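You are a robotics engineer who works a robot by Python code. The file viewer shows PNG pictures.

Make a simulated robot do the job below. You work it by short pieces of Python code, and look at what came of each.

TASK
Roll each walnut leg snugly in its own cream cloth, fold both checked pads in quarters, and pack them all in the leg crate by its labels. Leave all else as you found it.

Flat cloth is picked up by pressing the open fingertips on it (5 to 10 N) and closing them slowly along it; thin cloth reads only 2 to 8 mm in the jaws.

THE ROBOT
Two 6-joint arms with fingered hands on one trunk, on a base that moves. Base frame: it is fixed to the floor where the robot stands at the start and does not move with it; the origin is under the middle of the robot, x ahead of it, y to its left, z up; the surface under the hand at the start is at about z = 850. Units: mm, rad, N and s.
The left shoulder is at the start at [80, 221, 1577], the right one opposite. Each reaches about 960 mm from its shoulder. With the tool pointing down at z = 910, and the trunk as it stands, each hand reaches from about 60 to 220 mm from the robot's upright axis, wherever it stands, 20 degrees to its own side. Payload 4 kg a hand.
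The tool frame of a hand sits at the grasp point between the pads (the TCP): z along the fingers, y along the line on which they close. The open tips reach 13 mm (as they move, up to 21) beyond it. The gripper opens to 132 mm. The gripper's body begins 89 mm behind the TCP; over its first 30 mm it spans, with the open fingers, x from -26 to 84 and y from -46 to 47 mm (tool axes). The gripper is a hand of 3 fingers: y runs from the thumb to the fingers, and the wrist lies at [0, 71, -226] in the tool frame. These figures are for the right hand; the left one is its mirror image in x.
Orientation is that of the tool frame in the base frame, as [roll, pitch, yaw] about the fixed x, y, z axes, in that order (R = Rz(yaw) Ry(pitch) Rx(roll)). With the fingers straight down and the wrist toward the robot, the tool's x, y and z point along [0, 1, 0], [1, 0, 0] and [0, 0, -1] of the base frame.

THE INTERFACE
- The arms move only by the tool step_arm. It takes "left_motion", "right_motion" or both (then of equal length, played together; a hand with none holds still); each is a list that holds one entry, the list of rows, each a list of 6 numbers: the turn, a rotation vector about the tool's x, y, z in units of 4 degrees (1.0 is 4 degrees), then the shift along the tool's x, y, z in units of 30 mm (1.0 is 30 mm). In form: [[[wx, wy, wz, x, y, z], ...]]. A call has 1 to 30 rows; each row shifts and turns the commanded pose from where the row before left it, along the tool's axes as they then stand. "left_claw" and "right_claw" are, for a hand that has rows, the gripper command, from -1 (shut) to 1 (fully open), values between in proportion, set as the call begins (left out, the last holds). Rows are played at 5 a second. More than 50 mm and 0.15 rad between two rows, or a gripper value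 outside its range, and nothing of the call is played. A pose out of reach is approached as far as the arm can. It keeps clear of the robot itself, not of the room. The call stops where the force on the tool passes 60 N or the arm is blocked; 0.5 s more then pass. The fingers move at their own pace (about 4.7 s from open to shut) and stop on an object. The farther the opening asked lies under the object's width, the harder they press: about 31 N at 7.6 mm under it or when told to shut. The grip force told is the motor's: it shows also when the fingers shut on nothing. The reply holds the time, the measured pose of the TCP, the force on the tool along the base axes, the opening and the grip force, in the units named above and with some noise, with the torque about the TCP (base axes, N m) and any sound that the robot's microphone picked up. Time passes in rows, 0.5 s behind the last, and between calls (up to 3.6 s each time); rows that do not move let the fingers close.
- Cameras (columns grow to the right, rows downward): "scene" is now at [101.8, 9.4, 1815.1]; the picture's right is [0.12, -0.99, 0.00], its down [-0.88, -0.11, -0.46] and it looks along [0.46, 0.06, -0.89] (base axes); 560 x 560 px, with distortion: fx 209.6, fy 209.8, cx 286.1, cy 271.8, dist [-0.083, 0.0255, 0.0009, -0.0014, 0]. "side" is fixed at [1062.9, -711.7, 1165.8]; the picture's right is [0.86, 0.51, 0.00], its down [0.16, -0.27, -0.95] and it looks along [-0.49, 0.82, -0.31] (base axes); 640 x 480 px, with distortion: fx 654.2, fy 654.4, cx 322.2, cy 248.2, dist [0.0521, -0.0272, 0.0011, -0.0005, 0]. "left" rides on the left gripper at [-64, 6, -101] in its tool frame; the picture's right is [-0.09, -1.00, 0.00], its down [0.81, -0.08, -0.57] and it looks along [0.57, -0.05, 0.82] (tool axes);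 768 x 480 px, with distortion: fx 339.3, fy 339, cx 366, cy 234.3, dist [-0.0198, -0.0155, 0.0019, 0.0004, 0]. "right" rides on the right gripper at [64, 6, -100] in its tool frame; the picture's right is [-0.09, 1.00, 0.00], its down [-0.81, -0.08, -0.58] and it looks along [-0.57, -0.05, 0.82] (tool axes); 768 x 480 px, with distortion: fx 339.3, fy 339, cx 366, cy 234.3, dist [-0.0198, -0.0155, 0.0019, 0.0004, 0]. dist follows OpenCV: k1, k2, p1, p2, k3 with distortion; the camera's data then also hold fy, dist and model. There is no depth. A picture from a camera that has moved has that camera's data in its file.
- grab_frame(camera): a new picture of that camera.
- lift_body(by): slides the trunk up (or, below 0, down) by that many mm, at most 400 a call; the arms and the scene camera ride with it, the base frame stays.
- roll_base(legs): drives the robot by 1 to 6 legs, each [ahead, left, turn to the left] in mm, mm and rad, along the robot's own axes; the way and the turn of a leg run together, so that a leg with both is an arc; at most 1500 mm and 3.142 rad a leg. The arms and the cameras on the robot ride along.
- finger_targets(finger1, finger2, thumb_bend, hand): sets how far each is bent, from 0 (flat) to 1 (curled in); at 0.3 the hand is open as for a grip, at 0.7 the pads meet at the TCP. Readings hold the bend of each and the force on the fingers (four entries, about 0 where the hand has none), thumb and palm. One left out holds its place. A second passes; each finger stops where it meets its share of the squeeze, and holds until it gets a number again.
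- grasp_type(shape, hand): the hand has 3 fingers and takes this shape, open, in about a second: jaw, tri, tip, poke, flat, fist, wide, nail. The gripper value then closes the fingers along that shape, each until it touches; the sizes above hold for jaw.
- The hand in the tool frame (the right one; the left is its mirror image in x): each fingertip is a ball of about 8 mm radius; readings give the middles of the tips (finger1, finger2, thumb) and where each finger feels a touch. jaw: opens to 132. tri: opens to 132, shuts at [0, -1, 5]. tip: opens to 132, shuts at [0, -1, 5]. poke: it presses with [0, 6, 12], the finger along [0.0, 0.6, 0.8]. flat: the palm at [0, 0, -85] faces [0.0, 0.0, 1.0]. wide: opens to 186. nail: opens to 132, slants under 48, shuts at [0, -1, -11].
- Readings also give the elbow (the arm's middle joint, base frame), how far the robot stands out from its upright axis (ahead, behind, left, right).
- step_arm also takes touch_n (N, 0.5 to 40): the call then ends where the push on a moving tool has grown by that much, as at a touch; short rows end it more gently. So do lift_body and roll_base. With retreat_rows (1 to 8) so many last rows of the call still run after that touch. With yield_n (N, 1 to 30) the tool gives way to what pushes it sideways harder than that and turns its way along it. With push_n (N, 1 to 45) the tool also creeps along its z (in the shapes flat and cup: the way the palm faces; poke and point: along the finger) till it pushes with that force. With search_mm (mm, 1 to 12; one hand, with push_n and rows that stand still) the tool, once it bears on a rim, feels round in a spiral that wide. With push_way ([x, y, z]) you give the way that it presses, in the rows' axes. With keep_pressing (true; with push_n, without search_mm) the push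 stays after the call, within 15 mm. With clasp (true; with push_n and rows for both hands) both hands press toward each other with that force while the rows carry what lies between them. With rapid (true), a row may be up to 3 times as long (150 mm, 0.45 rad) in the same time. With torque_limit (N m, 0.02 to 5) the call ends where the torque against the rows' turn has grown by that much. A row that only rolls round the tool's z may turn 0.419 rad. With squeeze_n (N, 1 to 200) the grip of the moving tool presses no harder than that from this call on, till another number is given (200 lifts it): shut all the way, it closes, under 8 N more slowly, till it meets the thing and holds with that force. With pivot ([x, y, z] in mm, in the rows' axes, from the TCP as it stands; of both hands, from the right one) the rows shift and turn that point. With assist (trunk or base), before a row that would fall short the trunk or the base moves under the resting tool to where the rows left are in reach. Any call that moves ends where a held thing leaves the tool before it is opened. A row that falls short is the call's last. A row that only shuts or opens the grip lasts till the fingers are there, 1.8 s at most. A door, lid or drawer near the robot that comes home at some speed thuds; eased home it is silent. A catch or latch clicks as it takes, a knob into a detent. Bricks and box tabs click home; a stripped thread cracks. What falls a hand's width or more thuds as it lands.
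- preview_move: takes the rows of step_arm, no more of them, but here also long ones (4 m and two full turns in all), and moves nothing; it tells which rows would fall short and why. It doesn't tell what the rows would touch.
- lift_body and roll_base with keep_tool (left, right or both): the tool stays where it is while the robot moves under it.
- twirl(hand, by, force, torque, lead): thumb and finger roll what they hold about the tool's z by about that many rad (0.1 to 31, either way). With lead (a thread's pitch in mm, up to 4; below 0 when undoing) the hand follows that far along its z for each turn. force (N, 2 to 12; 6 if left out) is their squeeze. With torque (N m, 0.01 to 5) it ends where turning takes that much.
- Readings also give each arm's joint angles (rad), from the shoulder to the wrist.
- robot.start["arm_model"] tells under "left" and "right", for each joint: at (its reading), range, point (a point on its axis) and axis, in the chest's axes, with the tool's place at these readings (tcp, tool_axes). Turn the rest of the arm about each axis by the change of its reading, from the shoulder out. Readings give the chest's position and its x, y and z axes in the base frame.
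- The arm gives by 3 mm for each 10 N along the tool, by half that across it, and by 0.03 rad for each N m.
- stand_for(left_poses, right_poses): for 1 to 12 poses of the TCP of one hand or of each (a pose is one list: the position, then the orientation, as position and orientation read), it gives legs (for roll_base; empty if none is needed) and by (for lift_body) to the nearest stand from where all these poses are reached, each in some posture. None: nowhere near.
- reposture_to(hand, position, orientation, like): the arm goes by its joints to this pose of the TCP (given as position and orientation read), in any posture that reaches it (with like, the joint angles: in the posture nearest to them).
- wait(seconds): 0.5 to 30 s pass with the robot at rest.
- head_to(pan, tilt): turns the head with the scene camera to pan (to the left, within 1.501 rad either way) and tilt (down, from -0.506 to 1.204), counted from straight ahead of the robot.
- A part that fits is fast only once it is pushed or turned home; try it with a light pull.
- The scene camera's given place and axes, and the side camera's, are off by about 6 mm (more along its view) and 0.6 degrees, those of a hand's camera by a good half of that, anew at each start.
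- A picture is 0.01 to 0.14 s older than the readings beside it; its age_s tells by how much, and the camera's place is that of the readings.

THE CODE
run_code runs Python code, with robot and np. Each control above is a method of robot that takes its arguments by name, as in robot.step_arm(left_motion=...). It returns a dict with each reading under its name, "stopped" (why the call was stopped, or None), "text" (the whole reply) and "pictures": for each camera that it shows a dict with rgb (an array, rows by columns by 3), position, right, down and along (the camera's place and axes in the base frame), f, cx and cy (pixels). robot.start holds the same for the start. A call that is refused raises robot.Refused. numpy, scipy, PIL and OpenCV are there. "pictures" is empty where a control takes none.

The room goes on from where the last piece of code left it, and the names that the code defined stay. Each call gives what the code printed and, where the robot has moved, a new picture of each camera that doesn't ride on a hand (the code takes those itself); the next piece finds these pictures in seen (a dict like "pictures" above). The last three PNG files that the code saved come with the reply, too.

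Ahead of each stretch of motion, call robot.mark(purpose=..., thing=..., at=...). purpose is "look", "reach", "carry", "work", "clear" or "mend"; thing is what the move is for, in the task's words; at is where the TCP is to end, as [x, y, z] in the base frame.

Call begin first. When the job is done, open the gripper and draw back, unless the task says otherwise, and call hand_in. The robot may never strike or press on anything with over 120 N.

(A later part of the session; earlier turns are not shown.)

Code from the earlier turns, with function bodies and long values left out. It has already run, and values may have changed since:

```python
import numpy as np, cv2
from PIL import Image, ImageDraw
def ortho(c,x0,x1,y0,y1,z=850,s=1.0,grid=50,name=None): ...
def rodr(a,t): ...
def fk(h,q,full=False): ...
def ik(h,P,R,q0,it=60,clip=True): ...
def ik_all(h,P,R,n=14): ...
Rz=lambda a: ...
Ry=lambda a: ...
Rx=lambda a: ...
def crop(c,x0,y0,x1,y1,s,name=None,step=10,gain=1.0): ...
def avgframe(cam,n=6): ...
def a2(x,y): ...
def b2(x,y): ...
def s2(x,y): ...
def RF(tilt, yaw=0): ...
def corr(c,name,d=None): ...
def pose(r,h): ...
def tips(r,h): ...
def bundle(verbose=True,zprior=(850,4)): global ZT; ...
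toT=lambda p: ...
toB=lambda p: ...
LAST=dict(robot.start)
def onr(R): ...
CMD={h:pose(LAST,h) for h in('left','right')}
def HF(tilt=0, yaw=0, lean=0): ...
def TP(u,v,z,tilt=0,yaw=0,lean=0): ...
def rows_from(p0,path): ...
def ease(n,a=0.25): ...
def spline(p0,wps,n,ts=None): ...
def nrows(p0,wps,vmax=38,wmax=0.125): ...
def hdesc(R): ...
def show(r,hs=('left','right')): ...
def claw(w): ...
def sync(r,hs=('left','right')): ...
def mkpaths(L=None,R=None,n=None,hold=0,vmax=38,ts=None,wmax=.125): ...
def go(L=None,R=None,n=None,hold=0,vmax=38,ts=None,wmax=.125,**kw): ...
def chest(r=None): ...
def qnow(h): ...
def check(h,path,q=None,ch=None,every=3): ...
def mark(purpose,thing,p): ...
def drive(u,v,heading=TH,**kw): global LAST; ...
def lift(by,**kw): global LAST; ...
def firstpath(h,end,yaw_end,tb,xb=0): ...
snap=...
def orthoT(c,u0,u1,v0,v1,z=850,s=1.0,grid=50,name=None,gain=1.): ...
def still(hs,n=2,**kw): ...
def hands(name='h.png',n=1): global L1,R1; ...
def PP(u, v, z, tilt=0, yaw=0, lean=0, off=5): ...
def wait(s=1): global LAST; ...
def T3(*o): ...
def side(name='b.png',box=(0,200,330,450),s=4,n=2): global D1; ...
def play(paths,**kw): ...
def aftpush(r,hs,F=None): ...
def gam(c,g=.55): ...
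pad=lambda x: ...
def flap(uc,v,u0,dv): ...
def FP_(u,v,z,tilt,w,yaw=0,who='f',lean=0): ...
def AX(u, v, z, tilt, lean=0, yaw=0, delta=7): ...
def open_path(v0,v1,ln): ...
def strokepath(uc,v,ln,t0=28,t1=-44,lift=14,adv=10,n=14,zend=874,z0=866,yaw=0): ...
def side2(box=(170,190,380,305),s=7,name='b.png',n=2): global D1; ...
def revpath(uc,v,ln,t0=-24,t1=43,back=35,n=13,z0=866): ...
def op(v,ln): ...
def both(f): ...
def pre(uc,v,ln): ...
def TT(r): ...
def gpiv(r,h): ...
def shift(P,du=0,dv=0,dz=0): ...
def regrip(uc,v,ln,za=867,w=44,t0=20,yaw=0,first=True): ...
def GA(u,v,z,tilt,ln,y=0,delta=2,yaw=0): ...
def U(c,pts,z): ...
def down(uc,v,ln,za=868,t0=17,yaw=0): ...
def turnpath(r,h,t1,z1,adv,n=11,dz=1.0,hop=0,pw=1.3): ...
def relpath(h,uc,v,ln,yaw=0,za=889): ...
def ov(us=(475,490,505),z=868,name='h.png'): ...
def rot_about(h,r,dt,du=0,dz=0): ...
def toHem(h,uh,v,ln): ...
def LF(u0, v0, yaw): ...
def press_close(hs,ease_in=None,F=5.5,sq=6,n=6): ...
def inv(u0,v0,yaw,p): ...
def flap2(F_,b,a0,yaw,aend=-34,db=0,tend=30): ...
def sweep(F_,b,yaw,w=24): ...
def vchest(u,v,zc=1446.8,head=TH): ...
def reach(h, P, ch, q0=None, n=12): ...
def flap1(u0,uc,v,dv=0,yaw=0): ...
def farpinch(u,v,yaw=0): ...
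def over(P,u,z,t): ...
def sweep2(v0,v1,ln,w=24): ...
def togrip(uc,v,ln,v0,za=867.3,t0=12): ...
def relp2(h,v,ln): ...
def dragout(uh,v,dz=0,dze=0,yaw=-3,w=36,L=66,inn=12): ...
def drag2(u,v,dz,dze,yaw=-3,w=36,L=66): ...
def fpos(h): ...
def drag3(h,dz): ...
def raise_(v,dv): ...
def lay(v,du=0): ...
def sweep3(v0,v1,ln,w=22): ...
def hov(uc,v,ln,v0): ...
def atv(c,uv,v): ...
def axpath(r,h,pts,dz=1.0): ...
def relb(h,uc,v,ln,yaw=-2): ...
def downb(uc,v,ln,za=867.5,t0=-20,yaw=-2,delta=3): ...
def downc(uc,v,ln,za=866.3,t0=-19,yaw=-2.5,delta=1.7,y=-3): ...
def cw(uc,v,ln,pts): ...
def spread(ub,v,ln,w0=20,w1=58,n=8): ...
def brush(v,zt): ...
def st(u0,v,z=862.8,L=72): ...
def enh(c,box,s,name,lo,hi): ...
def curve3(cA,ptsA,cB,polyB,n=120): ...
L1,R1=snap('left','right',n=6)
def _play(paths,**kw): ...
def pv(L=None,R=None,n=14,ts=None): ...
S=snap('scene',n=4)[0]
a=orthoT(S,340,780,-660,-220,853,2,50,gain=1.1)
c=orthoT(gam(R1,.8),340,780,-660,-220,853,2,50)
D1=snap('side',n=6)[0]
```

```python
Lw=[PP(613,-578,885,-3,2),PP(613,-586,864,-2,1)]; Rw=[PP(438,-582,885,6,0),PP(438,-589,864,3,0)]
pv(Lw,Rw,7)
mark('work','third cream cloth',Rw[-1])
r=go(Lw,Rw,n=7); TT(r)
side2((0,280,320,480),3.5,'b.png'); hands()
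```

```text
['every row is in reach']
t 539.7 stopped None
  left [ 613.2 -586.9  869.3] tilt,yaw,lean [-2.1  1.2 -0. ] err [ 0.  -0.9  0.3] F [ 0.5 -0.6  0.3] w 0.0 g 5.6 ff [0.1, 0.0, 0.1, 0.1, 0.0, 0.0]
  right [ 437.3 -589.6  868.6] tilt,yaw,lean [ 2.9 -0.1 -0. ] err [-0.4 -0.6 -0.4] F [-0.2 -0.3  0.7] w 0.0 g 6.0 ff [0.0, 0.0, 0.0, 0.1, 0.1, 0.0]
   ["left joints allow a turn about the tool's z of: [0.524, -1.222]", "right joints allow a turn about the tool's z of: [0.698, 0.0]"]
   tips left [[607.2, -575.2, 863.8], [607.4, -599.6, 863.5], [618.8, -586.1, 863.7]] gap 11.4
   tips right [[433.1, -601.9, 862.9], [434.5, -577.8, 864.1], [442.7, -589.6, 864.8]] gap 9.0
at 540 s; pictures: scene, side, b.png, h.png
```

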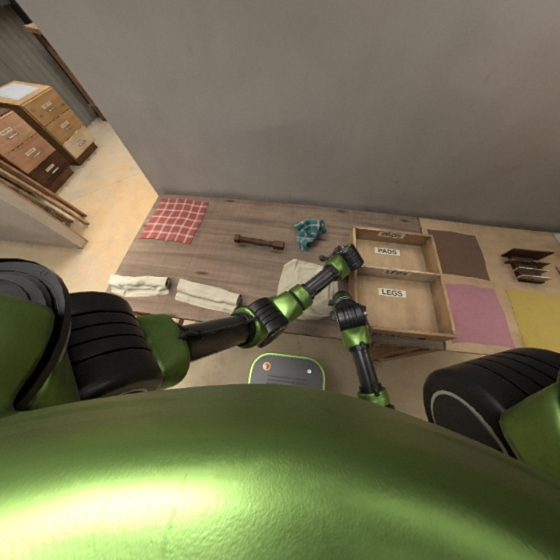

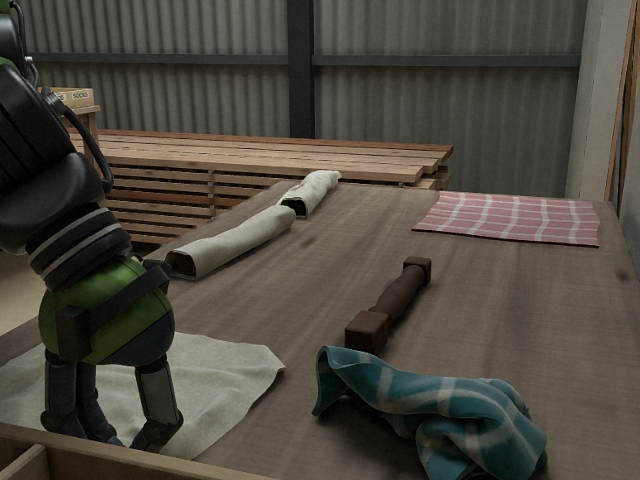

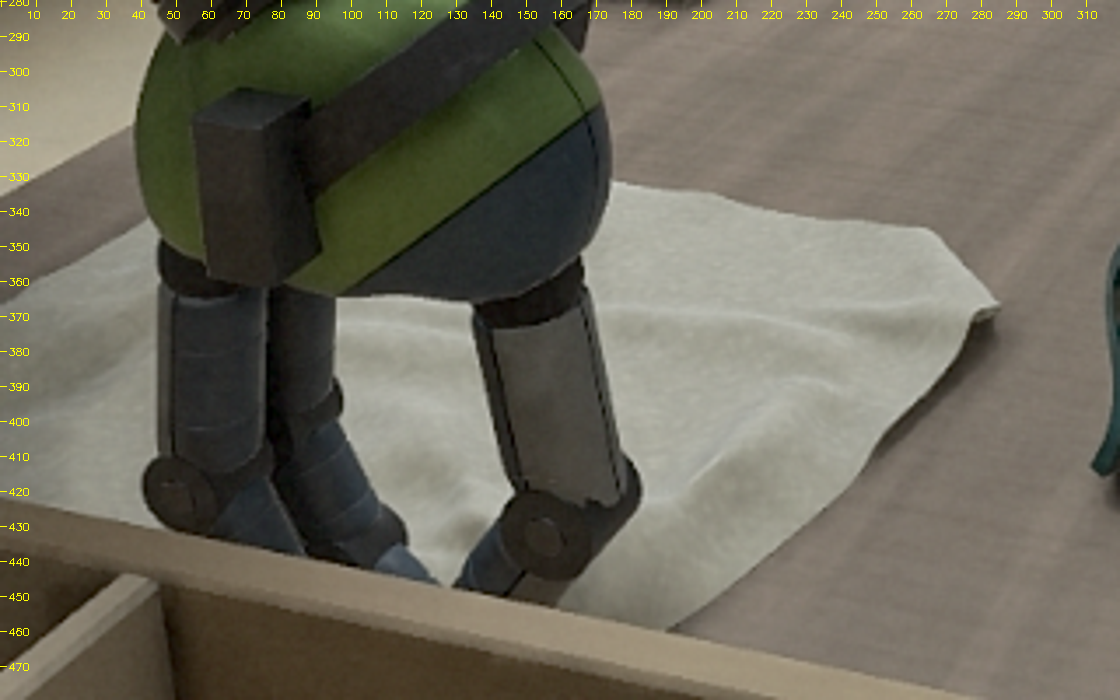

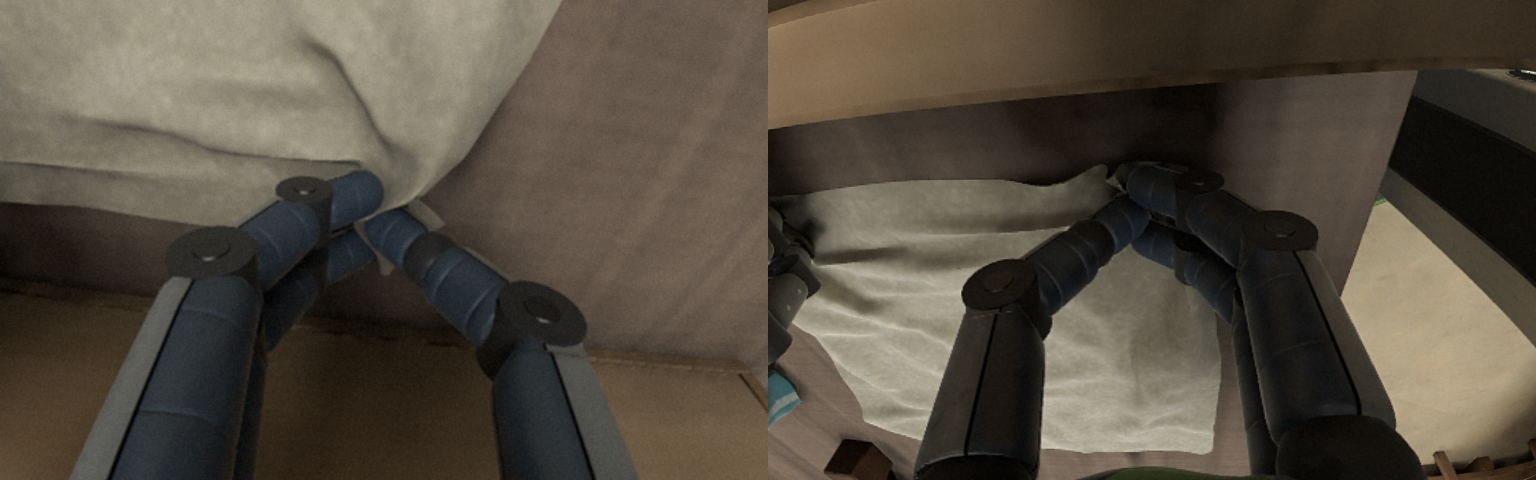

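```python
hs=['left','right']
mark('work','third cream cloth',shift(CMD['right'],-20,-3,-4))
r=go(shift(CMD['left'],0,0,-3.5),shift(CMD['right'],0,0,-3.5),n=3,push_n=3,quiet=True); aftpush(r,hs,3); show(r)
P={'left':[shift(CMD['left'],22*k,-3*k) for k in np.linspace(1/7,1,7)],'right':[shift(CMD['right'],-20*k,-3*k) for k in np.linspace(1/7,1,7)]}
r=play(P,lw=31,rw=26,push_n=3); aftpush(r,hs,3); TT(r)
hands()
```

```text
t 540.7 stopped None
  left [ 613.3 -587.   866. ] tilt,yaw,lean [-1.9  1.2 -0. ] err [0.  0.  0.9] F [0.1 1.2 7.6] w 0.0 g 5.8 ff [0.0, 0.0, 0.1, 0.0, 0.0, 0.0]
  right [ 437.6 -589.5  865.2] tilt,yaw,lean [ 3.   0.  -0.1] err [-0.   0.   0.9] F [ 0.3 -2.1  5.8] w 0.0 g 6.1 ff [0.1, 0.0, 0.0, 0.1, 0.1, 0.0]
   ["left joints allow a turn about the tool's z of: [0.524, -1.222]", "right joints allow a turn about the tool's z of: [0.698, 0.0]"]
t 542.8 stopped None
  left [ 633.6 -590.3  864.9] tilt,yaw,lean [-2.   1.2 -0. ] err [-1.6 -0.4 -0.2] F [-4.3 -0.5  5.5] w 29.9 g 0.0 ff [0.1, 0.0, 0.0, 0.0, 0.0, 0.1]
  right [ 418.5 -592.3  865.4] tilt,yaw,lean [ 3.  -0.1 -0. ] err [0.9 0.2 1.1] F [ 3.9 -1.5  4.5] w 25.5 g 0.0 ff [0.1, 0.0, 0.2, 0.0, 0.0, 0.0]
   ["left joints allow a turn about the tool's z of: [0.524, -0.873]", "right joints allow a turn about the tool's z of: [1.222, -0.175]"]
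   tips left [[610.3, -578.7, 861.3], [610.3, -603.4, 861.0], [654.4, -589.6, 861.3]] gap 44.1
   tips right [[399.0, -604.5, 858.9], [400.1, -579.8, 860.9], [440.4, -592.7, 862.7]] gap 41.0
at 543 s; pictures: scene, side, h.png
```

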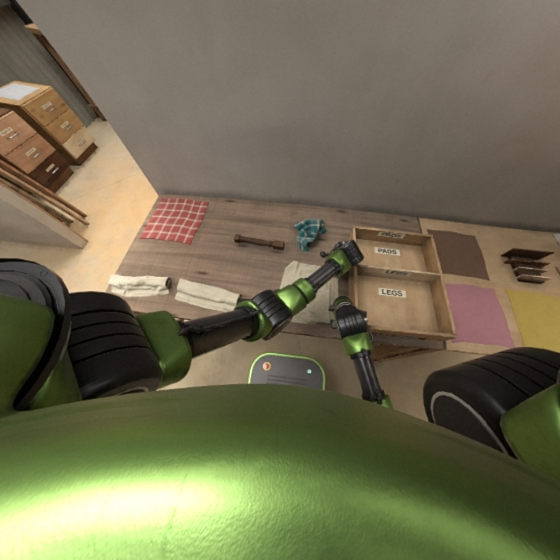

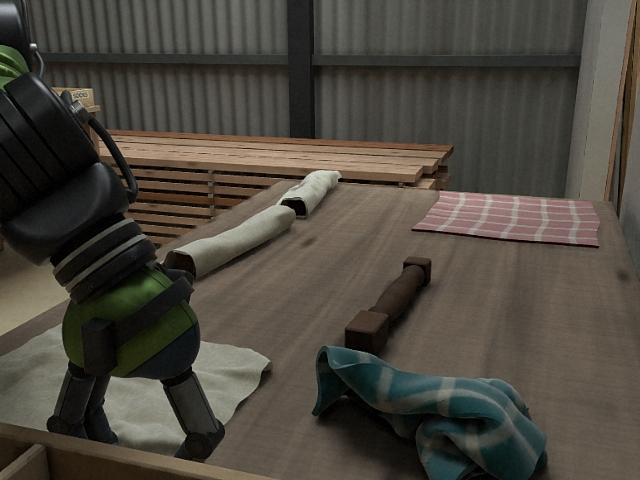

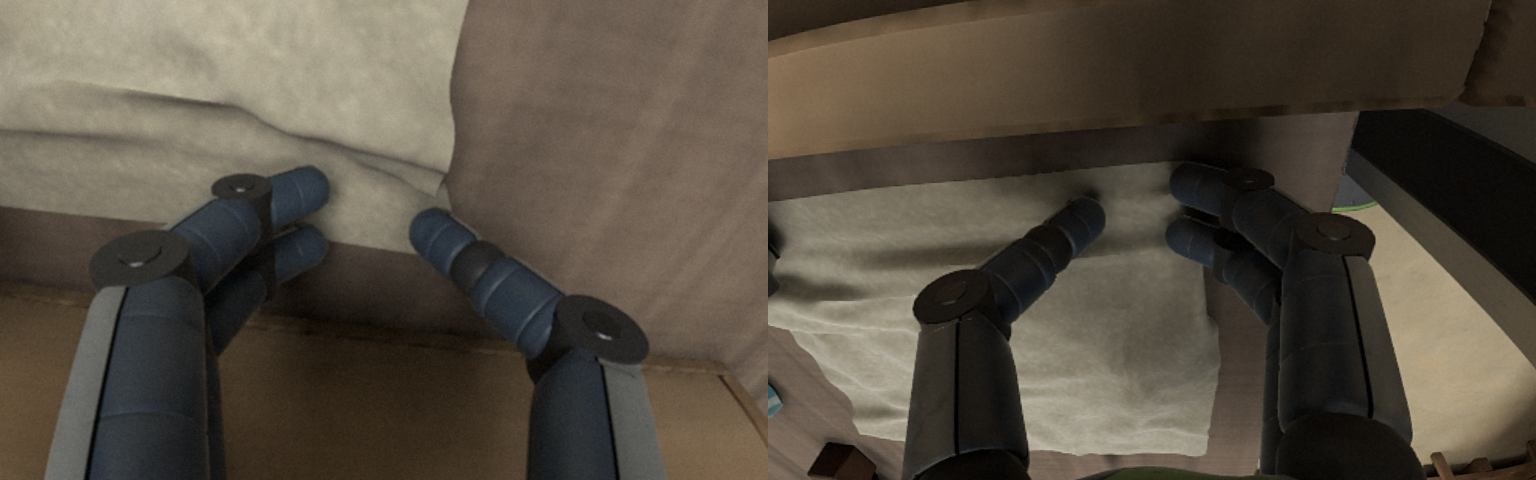

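```python
Lw=[shift(CMD['left'],-1.5,0,8),TP(636,-560,925,0,1),TP(675,-380,955,3,2),TP(737,-232,935,5,4)]
Rw=[shift(CMD['right'],1.5,0,8),TP(420,-590,915,2,0),TP(420,-585,945,0,0),TP(420,-580,955,0,-2)]
ts=[0,1.2,3,6.5,10]
pv(Lw,Rw,18,ts)
mark('reach','third walnut leg',Lw[-1])
r=go(Lw,Rw,n=18,ts=ts,lw=46,rw=33)
hands(n=2); S=snap('scene',n=4)[0]; D1=snap('side',n=3)[0]
a=orthoT(S,340,800,-660,-80,853,1.6,50,gain=1.1)
c=orthoT(gam(D1,.7),340,800,-660,-80,853,1.6,50)
Image.fromarray(np.hstack([a,c])).save('a.png')
```

```text
['every row is in reach']
t 549.0 stopped None
  left [ 738.  -230.9  933.9] tilt,yaw,lean [4.8 3.9 0.2] err [ 1.   1.1 -1.1] F [ 0.4 -0.1 -0.6] w 44.7 g 0.1 ff [0.1, 0.1, 0.0, 0.1, 0.1, 0.1]
  right [ 419.5 -579.8  953.9] tilt,yaw,lean [ 0.1 -2.1  0.1] err [-0.5  0.2 -1.1] F [-0.1 -1.6  0.5] w 33.3 g 0.0 ff [0.0, 0.0, 0.0, 0.0, 0.0, 0.1]
   ["left joints allow a turn about the tool's z of: [0.0, -2.094]", "right joints allow a turn about the tool's z of: [1.047, -0.175]"]
at 549 s; pictures: scene, side, h.png, a.png
```

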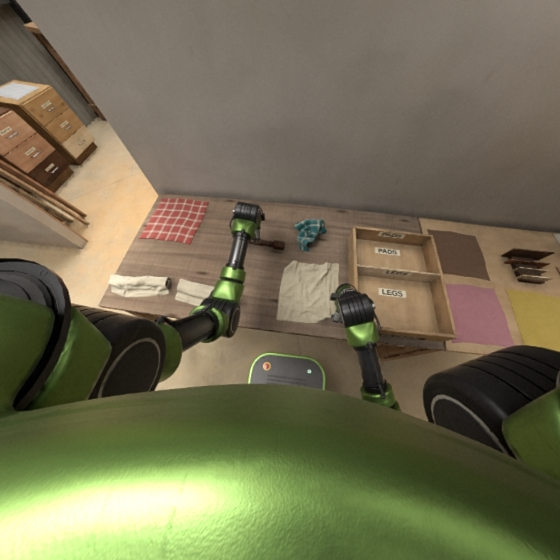

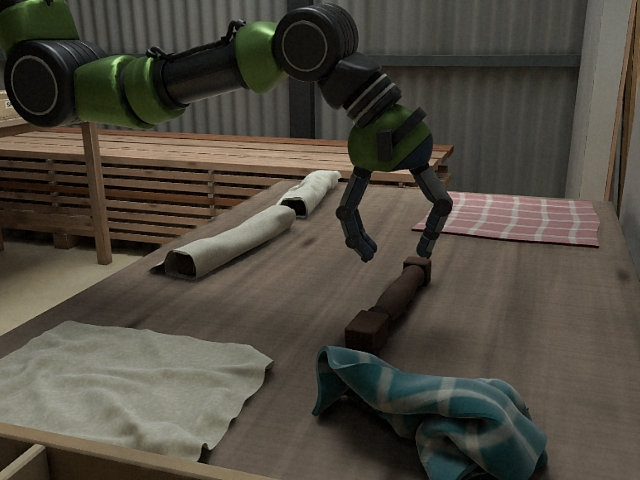

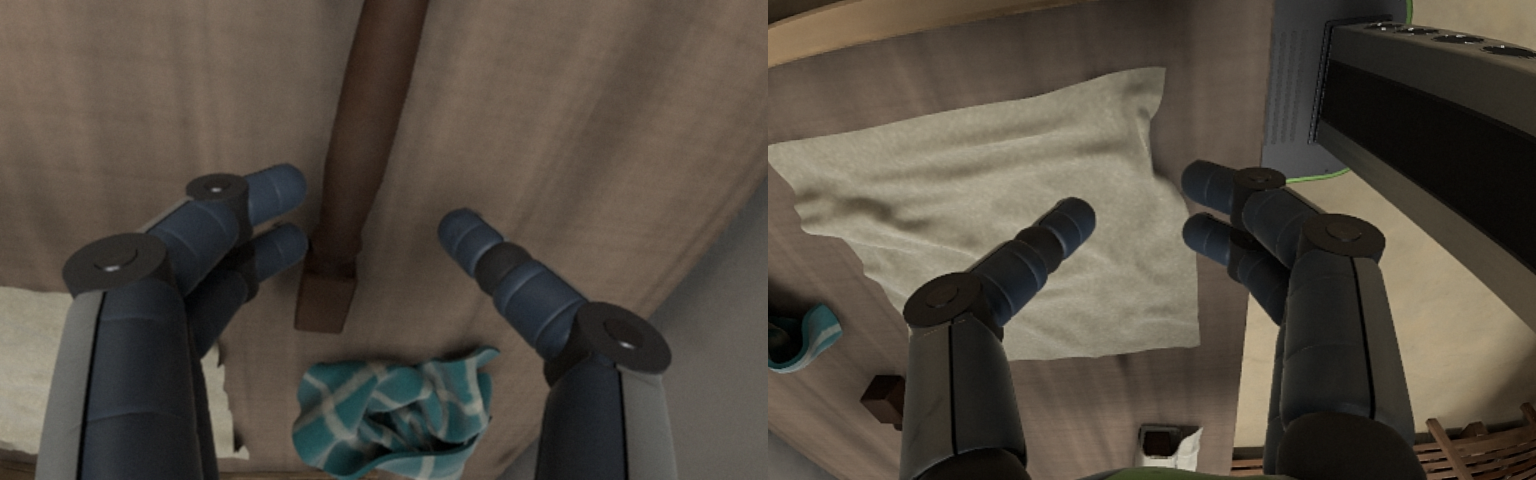

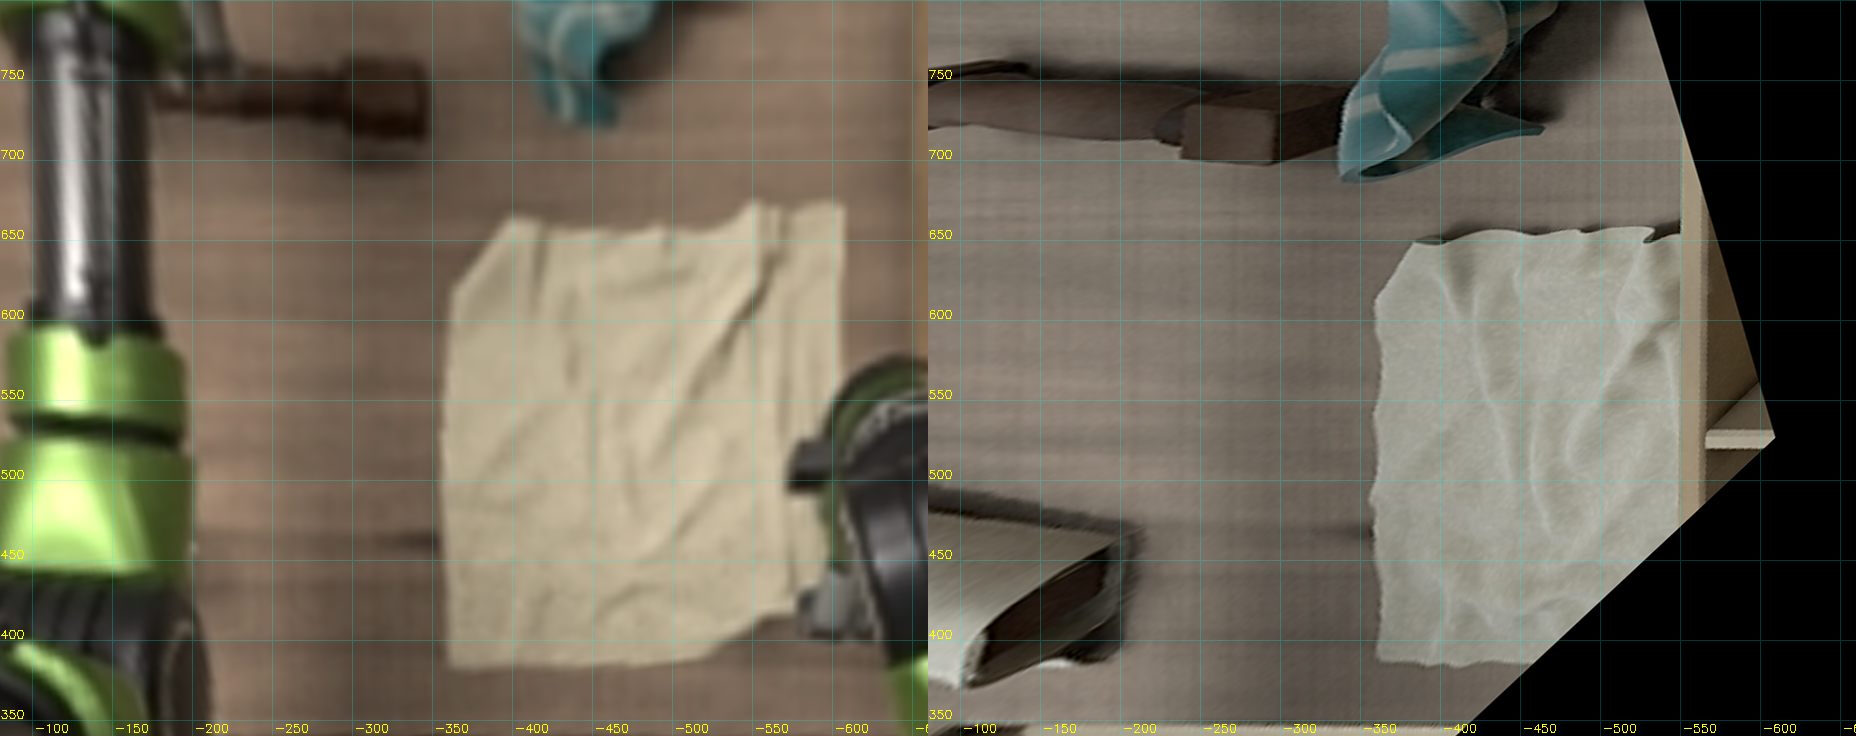

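```python
a=orthoT(gam(L1,.7),660,800,-380,-130,865,3.5,20)
Image.fromarray(a).save('a.png')
print(U(L1,[(365,2),(428,2),(332,150),(388,150),(316,230),(362,230)],865))
print(U(L1,[(295,329),(342,332),(301,275),(356,280)],880))
c=orthoT(gam(R1,.8),360,700,-650,-320,853,2.6,20); Image.fromarray(c).save('b.png')
```

```text
[[730.9, -165.6, 865.0], [756.5, -161.2, 865.0], [724.8, -230.0, 865.0], [753.0, -226.2, 865.0], [721.1, -279.4, 865.0], [747.7, -276.5, 865.0]]
[[713.7, -348.9, 880.0], [744.8, -349.9, 880.0], [714.8, -301.5, 880.0], [747.2, -302.5, 880.0]]
at 549 s; pictures: a.png, b.png
```

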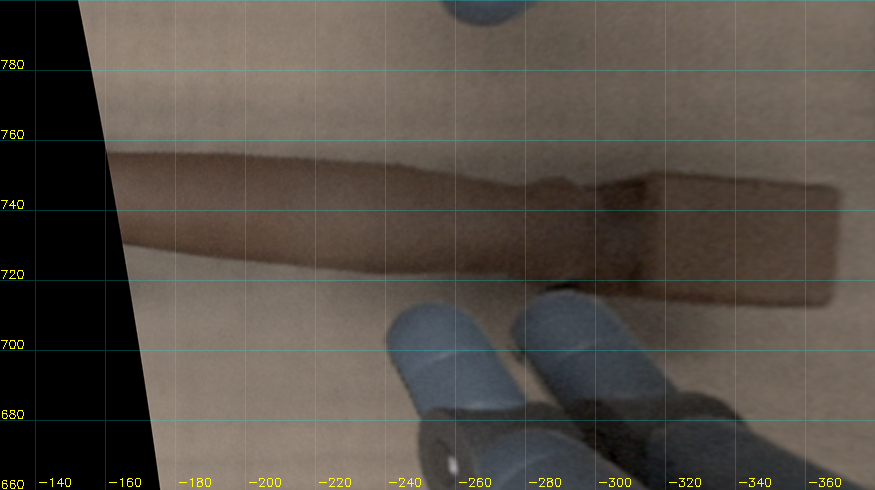

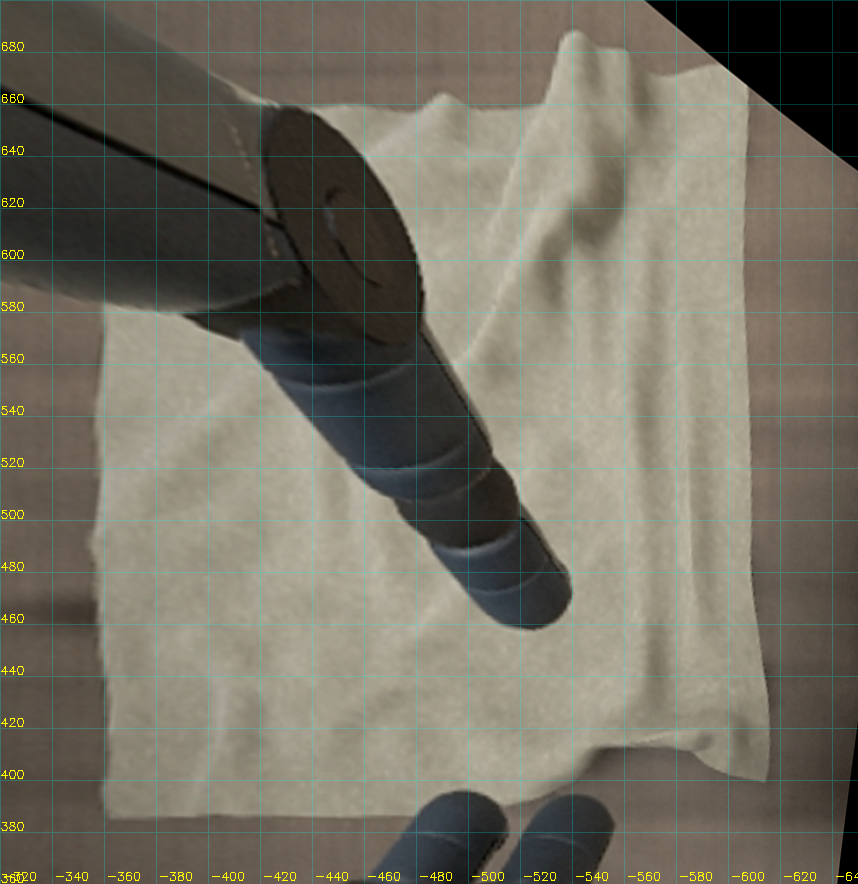

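```python
G=TP(738,-232,870.8,3,4)
mark('reach','third walnut leg',G)
r=go(G,n=6,quiet=True)
r=still(['left'],4,lw=0,squeeze_n=14); TT(r)
hands(n=3); crop(gam(L1,.8),0,180,330,480,3.5,'b.png')
```

```text
t 552.5 stopped None
  left [ 738.8 -230.7  869.6] tilt,yaw,lean [3.  3.9 0.2] err [ 0.8  1.3 -1.2] F [-0.  -0.1  0.1] w 26.5 g 14.5 ff [6.7, 6.5, 0.0, 0.1, 13.5, 0.0]
   ['left_mean force: [0.17, -0.23, 0.01]', 'left_touch: [[-10.8, 15.9, 3.7], [12.0, 19.2, 3.6], [-1.4, -14.7, 3.7]]', 'right_mean force: [0.38, -1.56, 0.44]', "left joints allow a turn about the tool's z of: [0.0, -2.443]"]
   tips left [[716.9, -219.4, 863.4], [716.5, -243.9, 863.4], [758.9, -229.0, 866.5]] gap 42.4
   tips right [[393.8, -591.1, 948.5], [394.9, -567.4, 949.1], [444.9, -580.6, 950.0]] gap 50.6
at 553 s; pictures: scene, side, h.png, b.png
```

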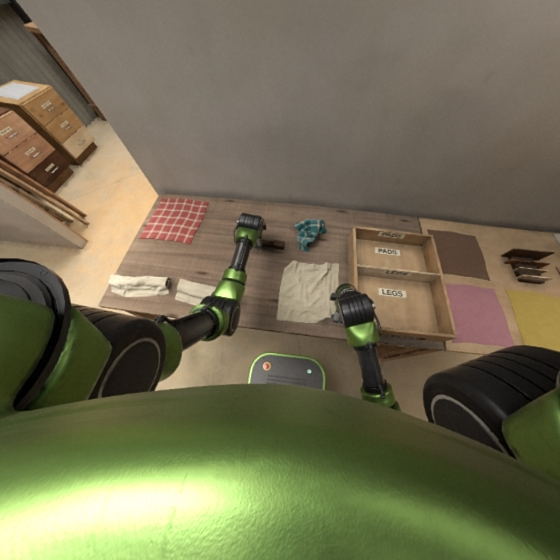

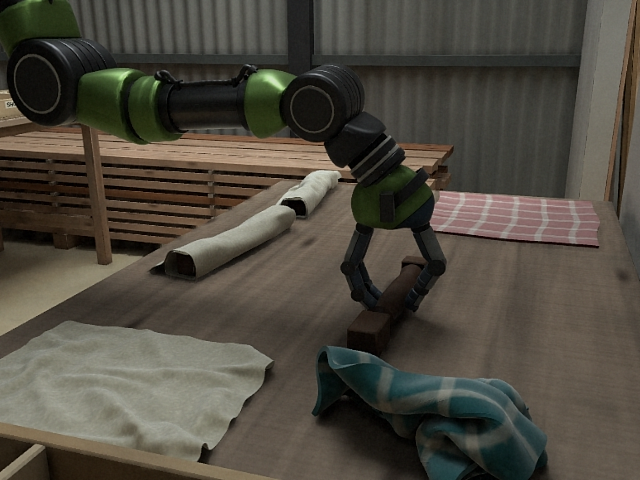

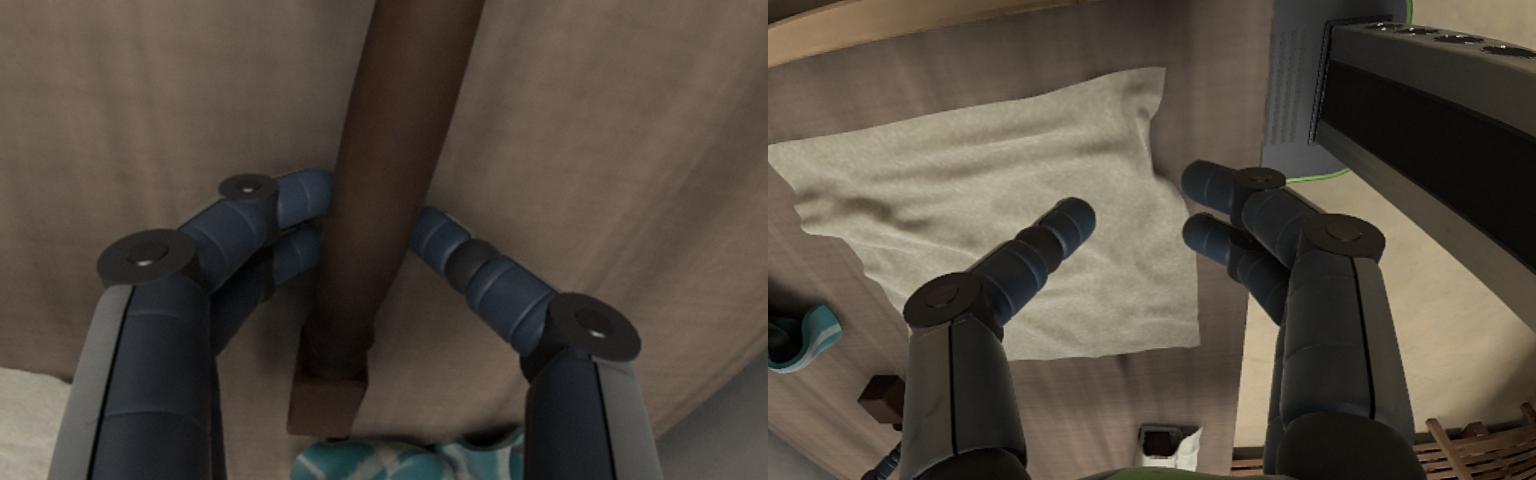

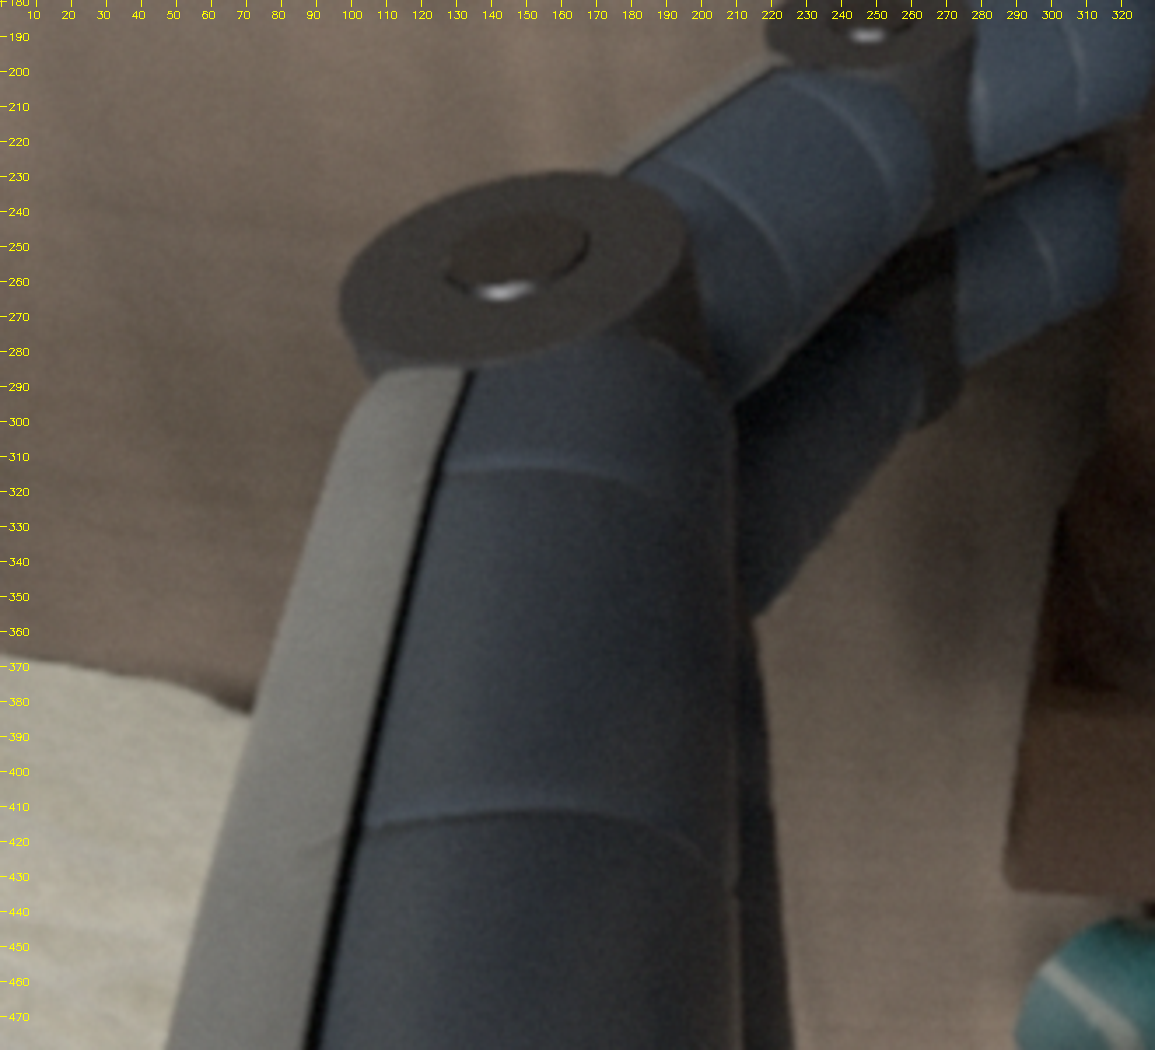

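```python
e=np.array(U(L1,[(287,433),(349,437)],880)); print(e)
c=e.mean(0); yl=np.degrees(np.arctan2(c[0]-738.2,-(c[1]+231))); print('leg yaw',yl,'right end from grip',np.hypot(c[0]-738.2,c[1]+231))
yh=3.9+(3-yl)
Lw=[TP(735,-232,895,3,4),TP(680,-270,925,3,5),TP(570,-440,925,3,yh-1),TP(530,-488,895,3,yh),TP(528,-489,873.5,3,yh)]
Rw=[CMD['right'],CMD['right'],TP(418,-585,955,0,-1),TP(416,-590,955,0,0),TP(416,-590,955,0,0)]
pv(Lw,None,20); print(yh)
```

```text
[[ 716.  -352.9  880. ]
 [ 748.5 -355.4  880. ]]
leg yaw -2.7660981882838933 right end from grip 123.29365352685431
   ['every row is in reach']
9.666098188283893
at 553 s; pictures: scene, side
```

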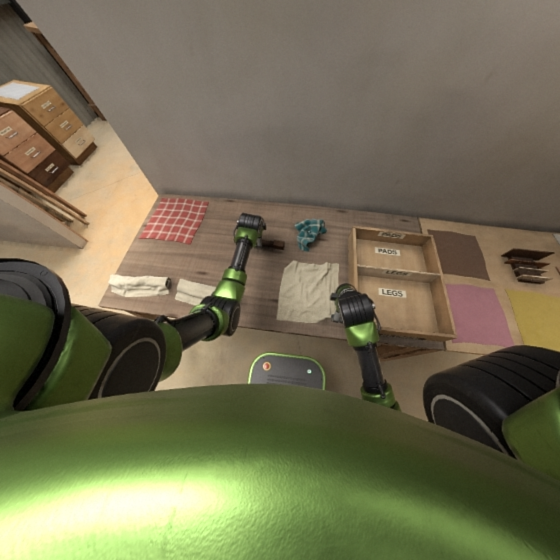

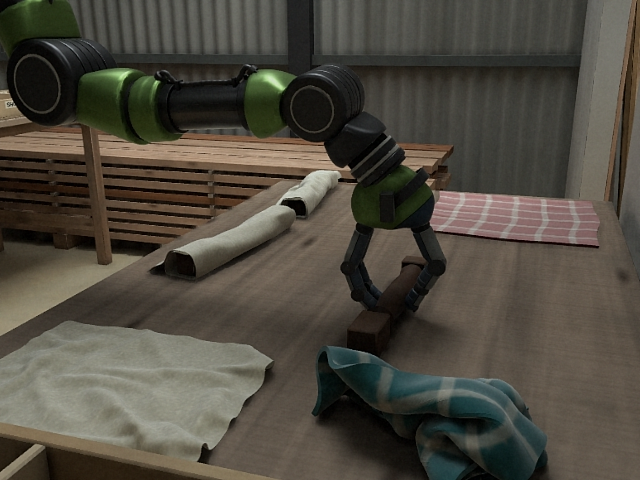

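```python
Lw=[TP(735,-232,895,3,4),TP(680,-270,925,3,5),TP(570,-440,925,3,8),TP(530,-485,895,3,9),TP(528,-486,874,3,9)]
mark('carry','third walnut leg',Lw[-1])
r=go(Lw,None,n=20); TT(r)
hands(n=2); S=snap('scene',n=4)[0]; D1=snap('side',n=3)[0]
a=orthoT(gam(R1,.8),360,700,-650,-320,853,2.4,20)
c=orthoT(gam(L1,.8),360,700,-650,-320,853,2.4,20)
Image.fromarray(np.hstack([a,c])).save('a.png')
```

```text
t 557.0 stopped None
  left [ 529.4 -485.3  873.4] tilt,yaw,lean [3.  8.8 0.2] err [ 1.4  0.7 -0.6] F [-0.1 -0.3 -1.1] w 27.0 g 13.9 ff [7.5, 6.7, 0.1, 0.1, 14.3, 0.0]
   ['left_touch: [[-11.0, 15.6, 2.7], [11.6, 17.9, 3.7], [-0.5, -13.7, 4.0]]', "left joints allow a turn about the tool's z of: [0.698, -0.175]"]
   tips left [[506.7, -475.9, 867.2], [508.3, -500.4, 867.2], [549.3, -481.9, 870.3]] gap 42.4
   tips right [[393.9, -591.6, 948.4], [395.0, -567.9, 949.0], [445.0, -581.2, 949.9]] gap 50.6
at 557 s; pictures: scene, side, h.png, a.png
```

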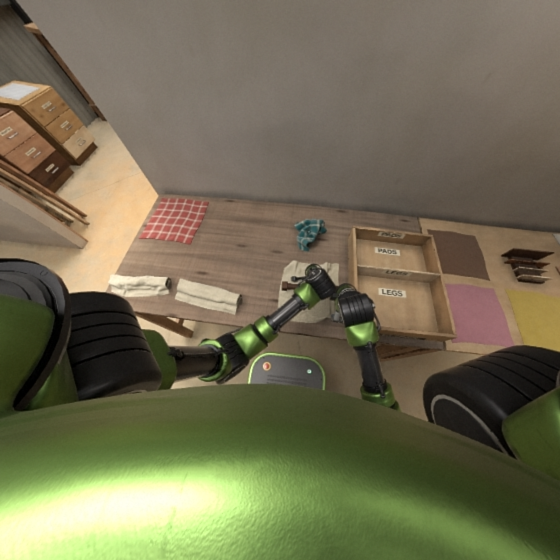

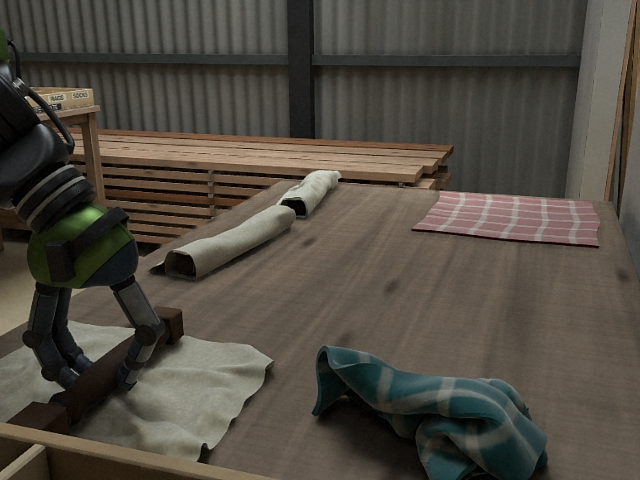

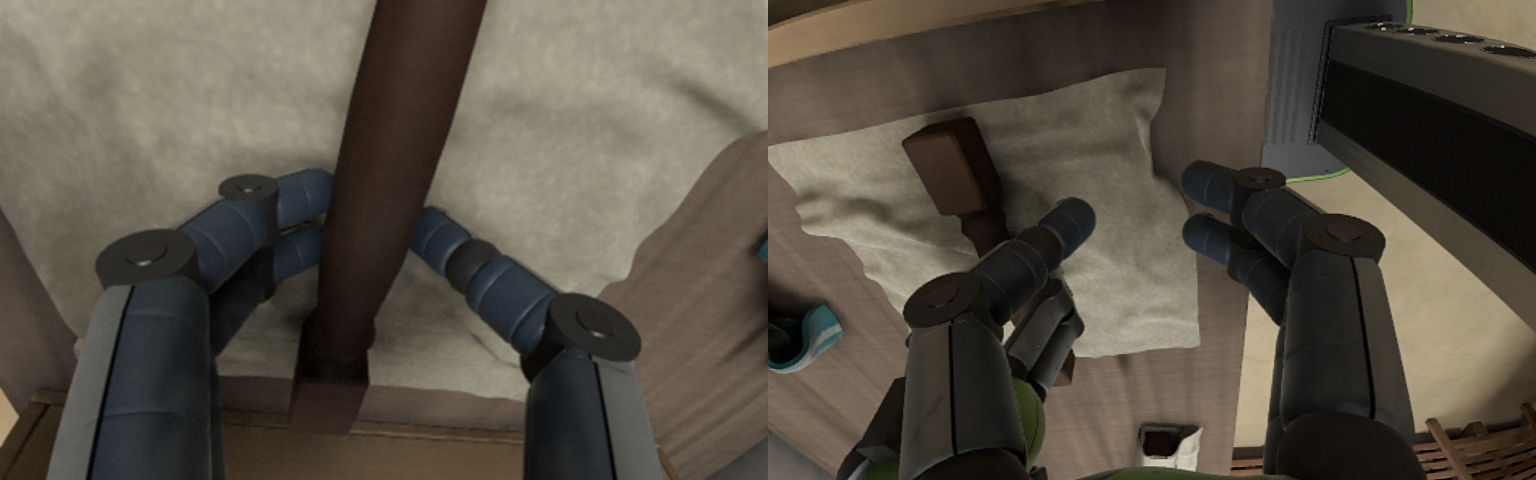

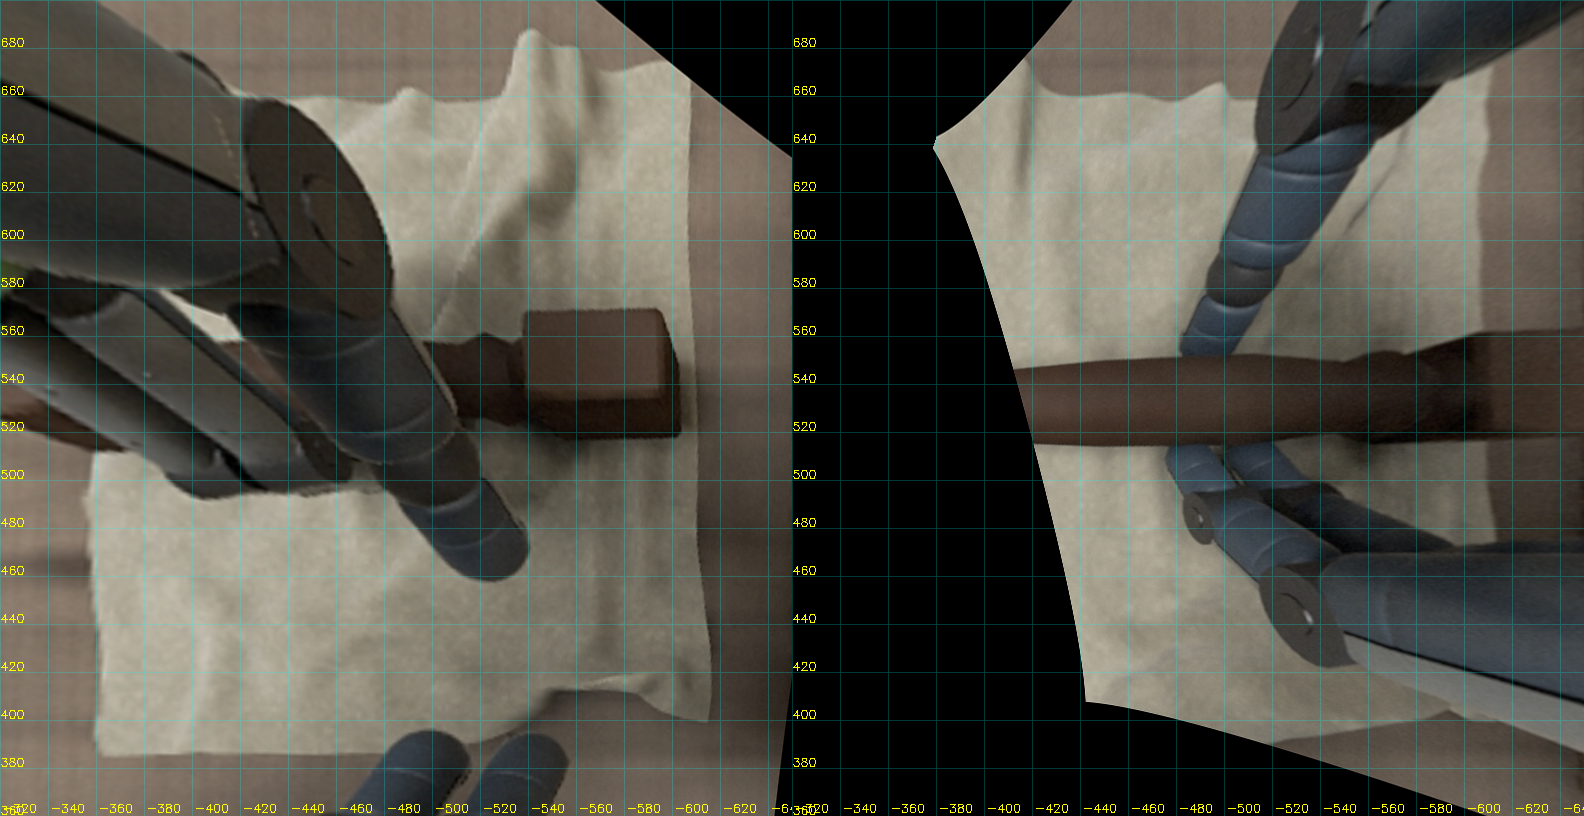

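```python
mark('carry','third walnut leg',TP(528,-486,871.5))
r=go(TP(528,-486,871.3,3,9),n=2,hold=1)
r=still(['left'],2,lw=42)
Lw=[TP(528,-486,900,3,8),TP(480,-445,915,1,5),TP(416,-408,895,0,3)]
Rw=[TP(422,-579,950,0,-1),TP(430,-572,920,0,1),TP(436,-566,897,0,3)]
pv(Lw,Rw,12)
mark('reach','third cream cloth',Lw[-1])
r=go(Lw,Rw,n=12,lw=33,rw=33); TT(r)
hands(n=2)
a=orthoT(gam(R1,.8),360,600,-650,-440,853,3.4,20)
c=orthoT(gam(L1,.8),360,600,-560,-340,853,3.4,20)
Image.fromarray(np.hstack([c,a])).save('a.png')
```

```text
t 557.8 stopped None
  left [ 529.6 -485.7  870.7] tilt,yaw,lean [3.  8.8 0.2] err [ 1.6  0.3 -0.6] F [ 0.1 -1.  -1.1] w 27.0 g 13.9 ff [7.6, 6.7, 0.0, 0.0, 14.5, 0.1]
   ['left_touch: [[-10.9, 14.9, 2.8], [11.8, 18.3, 3.4], [-1.3, -14.2, 4.0]]', "left joints allow a turn about the tool's z of: [0.698, -0.175]"]
t 559.1 stopped None
  left [ 529.5 -485.4  870.9] tilt,yaw,lean [3.  8.8 0.2] err [ 1.5  0.6 -0.4] F [-0.  -0.6  0.4] w 41.9 g 0.1 ff [0.1, 0.0, 0.0, 0.0, 0.0, 0.0]
   ['left_mean force: [0.24, -0.58, -0.44]', 'right_mean force: [0.42, -1.59, 0.44]', "left joints allow a turn about the tool's z of: [0.698, -0.175]"]
   ['every row is in reach']
t 562.1 stopped None
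  left [ 417.1 -407.4  894.5] tilt,yaw,lean [ 0.1  3.1 -0. ] err [ 1.1  0.6 -0.5] F [ 0.1 -0.5 -0.6] w 33.5 g 0.0 ff [0.0, 0.0, 0.0, 0.0, 0.1, 0.0]
  right [ 434.7 -565.5  896. ] tilt,yaw,lean [0.2 2.8 0.2] err [-1.3  0.5 -1. ] F [ 0.5 -0.7  0.4] w 33.3 g 0.0 ff [0.0, 0.0, 0.1, 0.0, 0.0, 0.0]
   ["left joints allow a turn about the tool's z of: [0.524, -1.047]", "right joints allow a turn about the tool's z of: [1.396, 0.0]"]
   tips left [[390.8, -396.8, 890.3], [394.2, -420.4, 889.6], [442.4, -405.4, 890.5]] gap 50.0
   tips right [[410.1, -578.9, 890.6], [409.2, -555.3, 891.1], [460.2, -564.2, 892.2]] gap 50.6
at 562 s; pictures: scene, side, h.png, a.png
```

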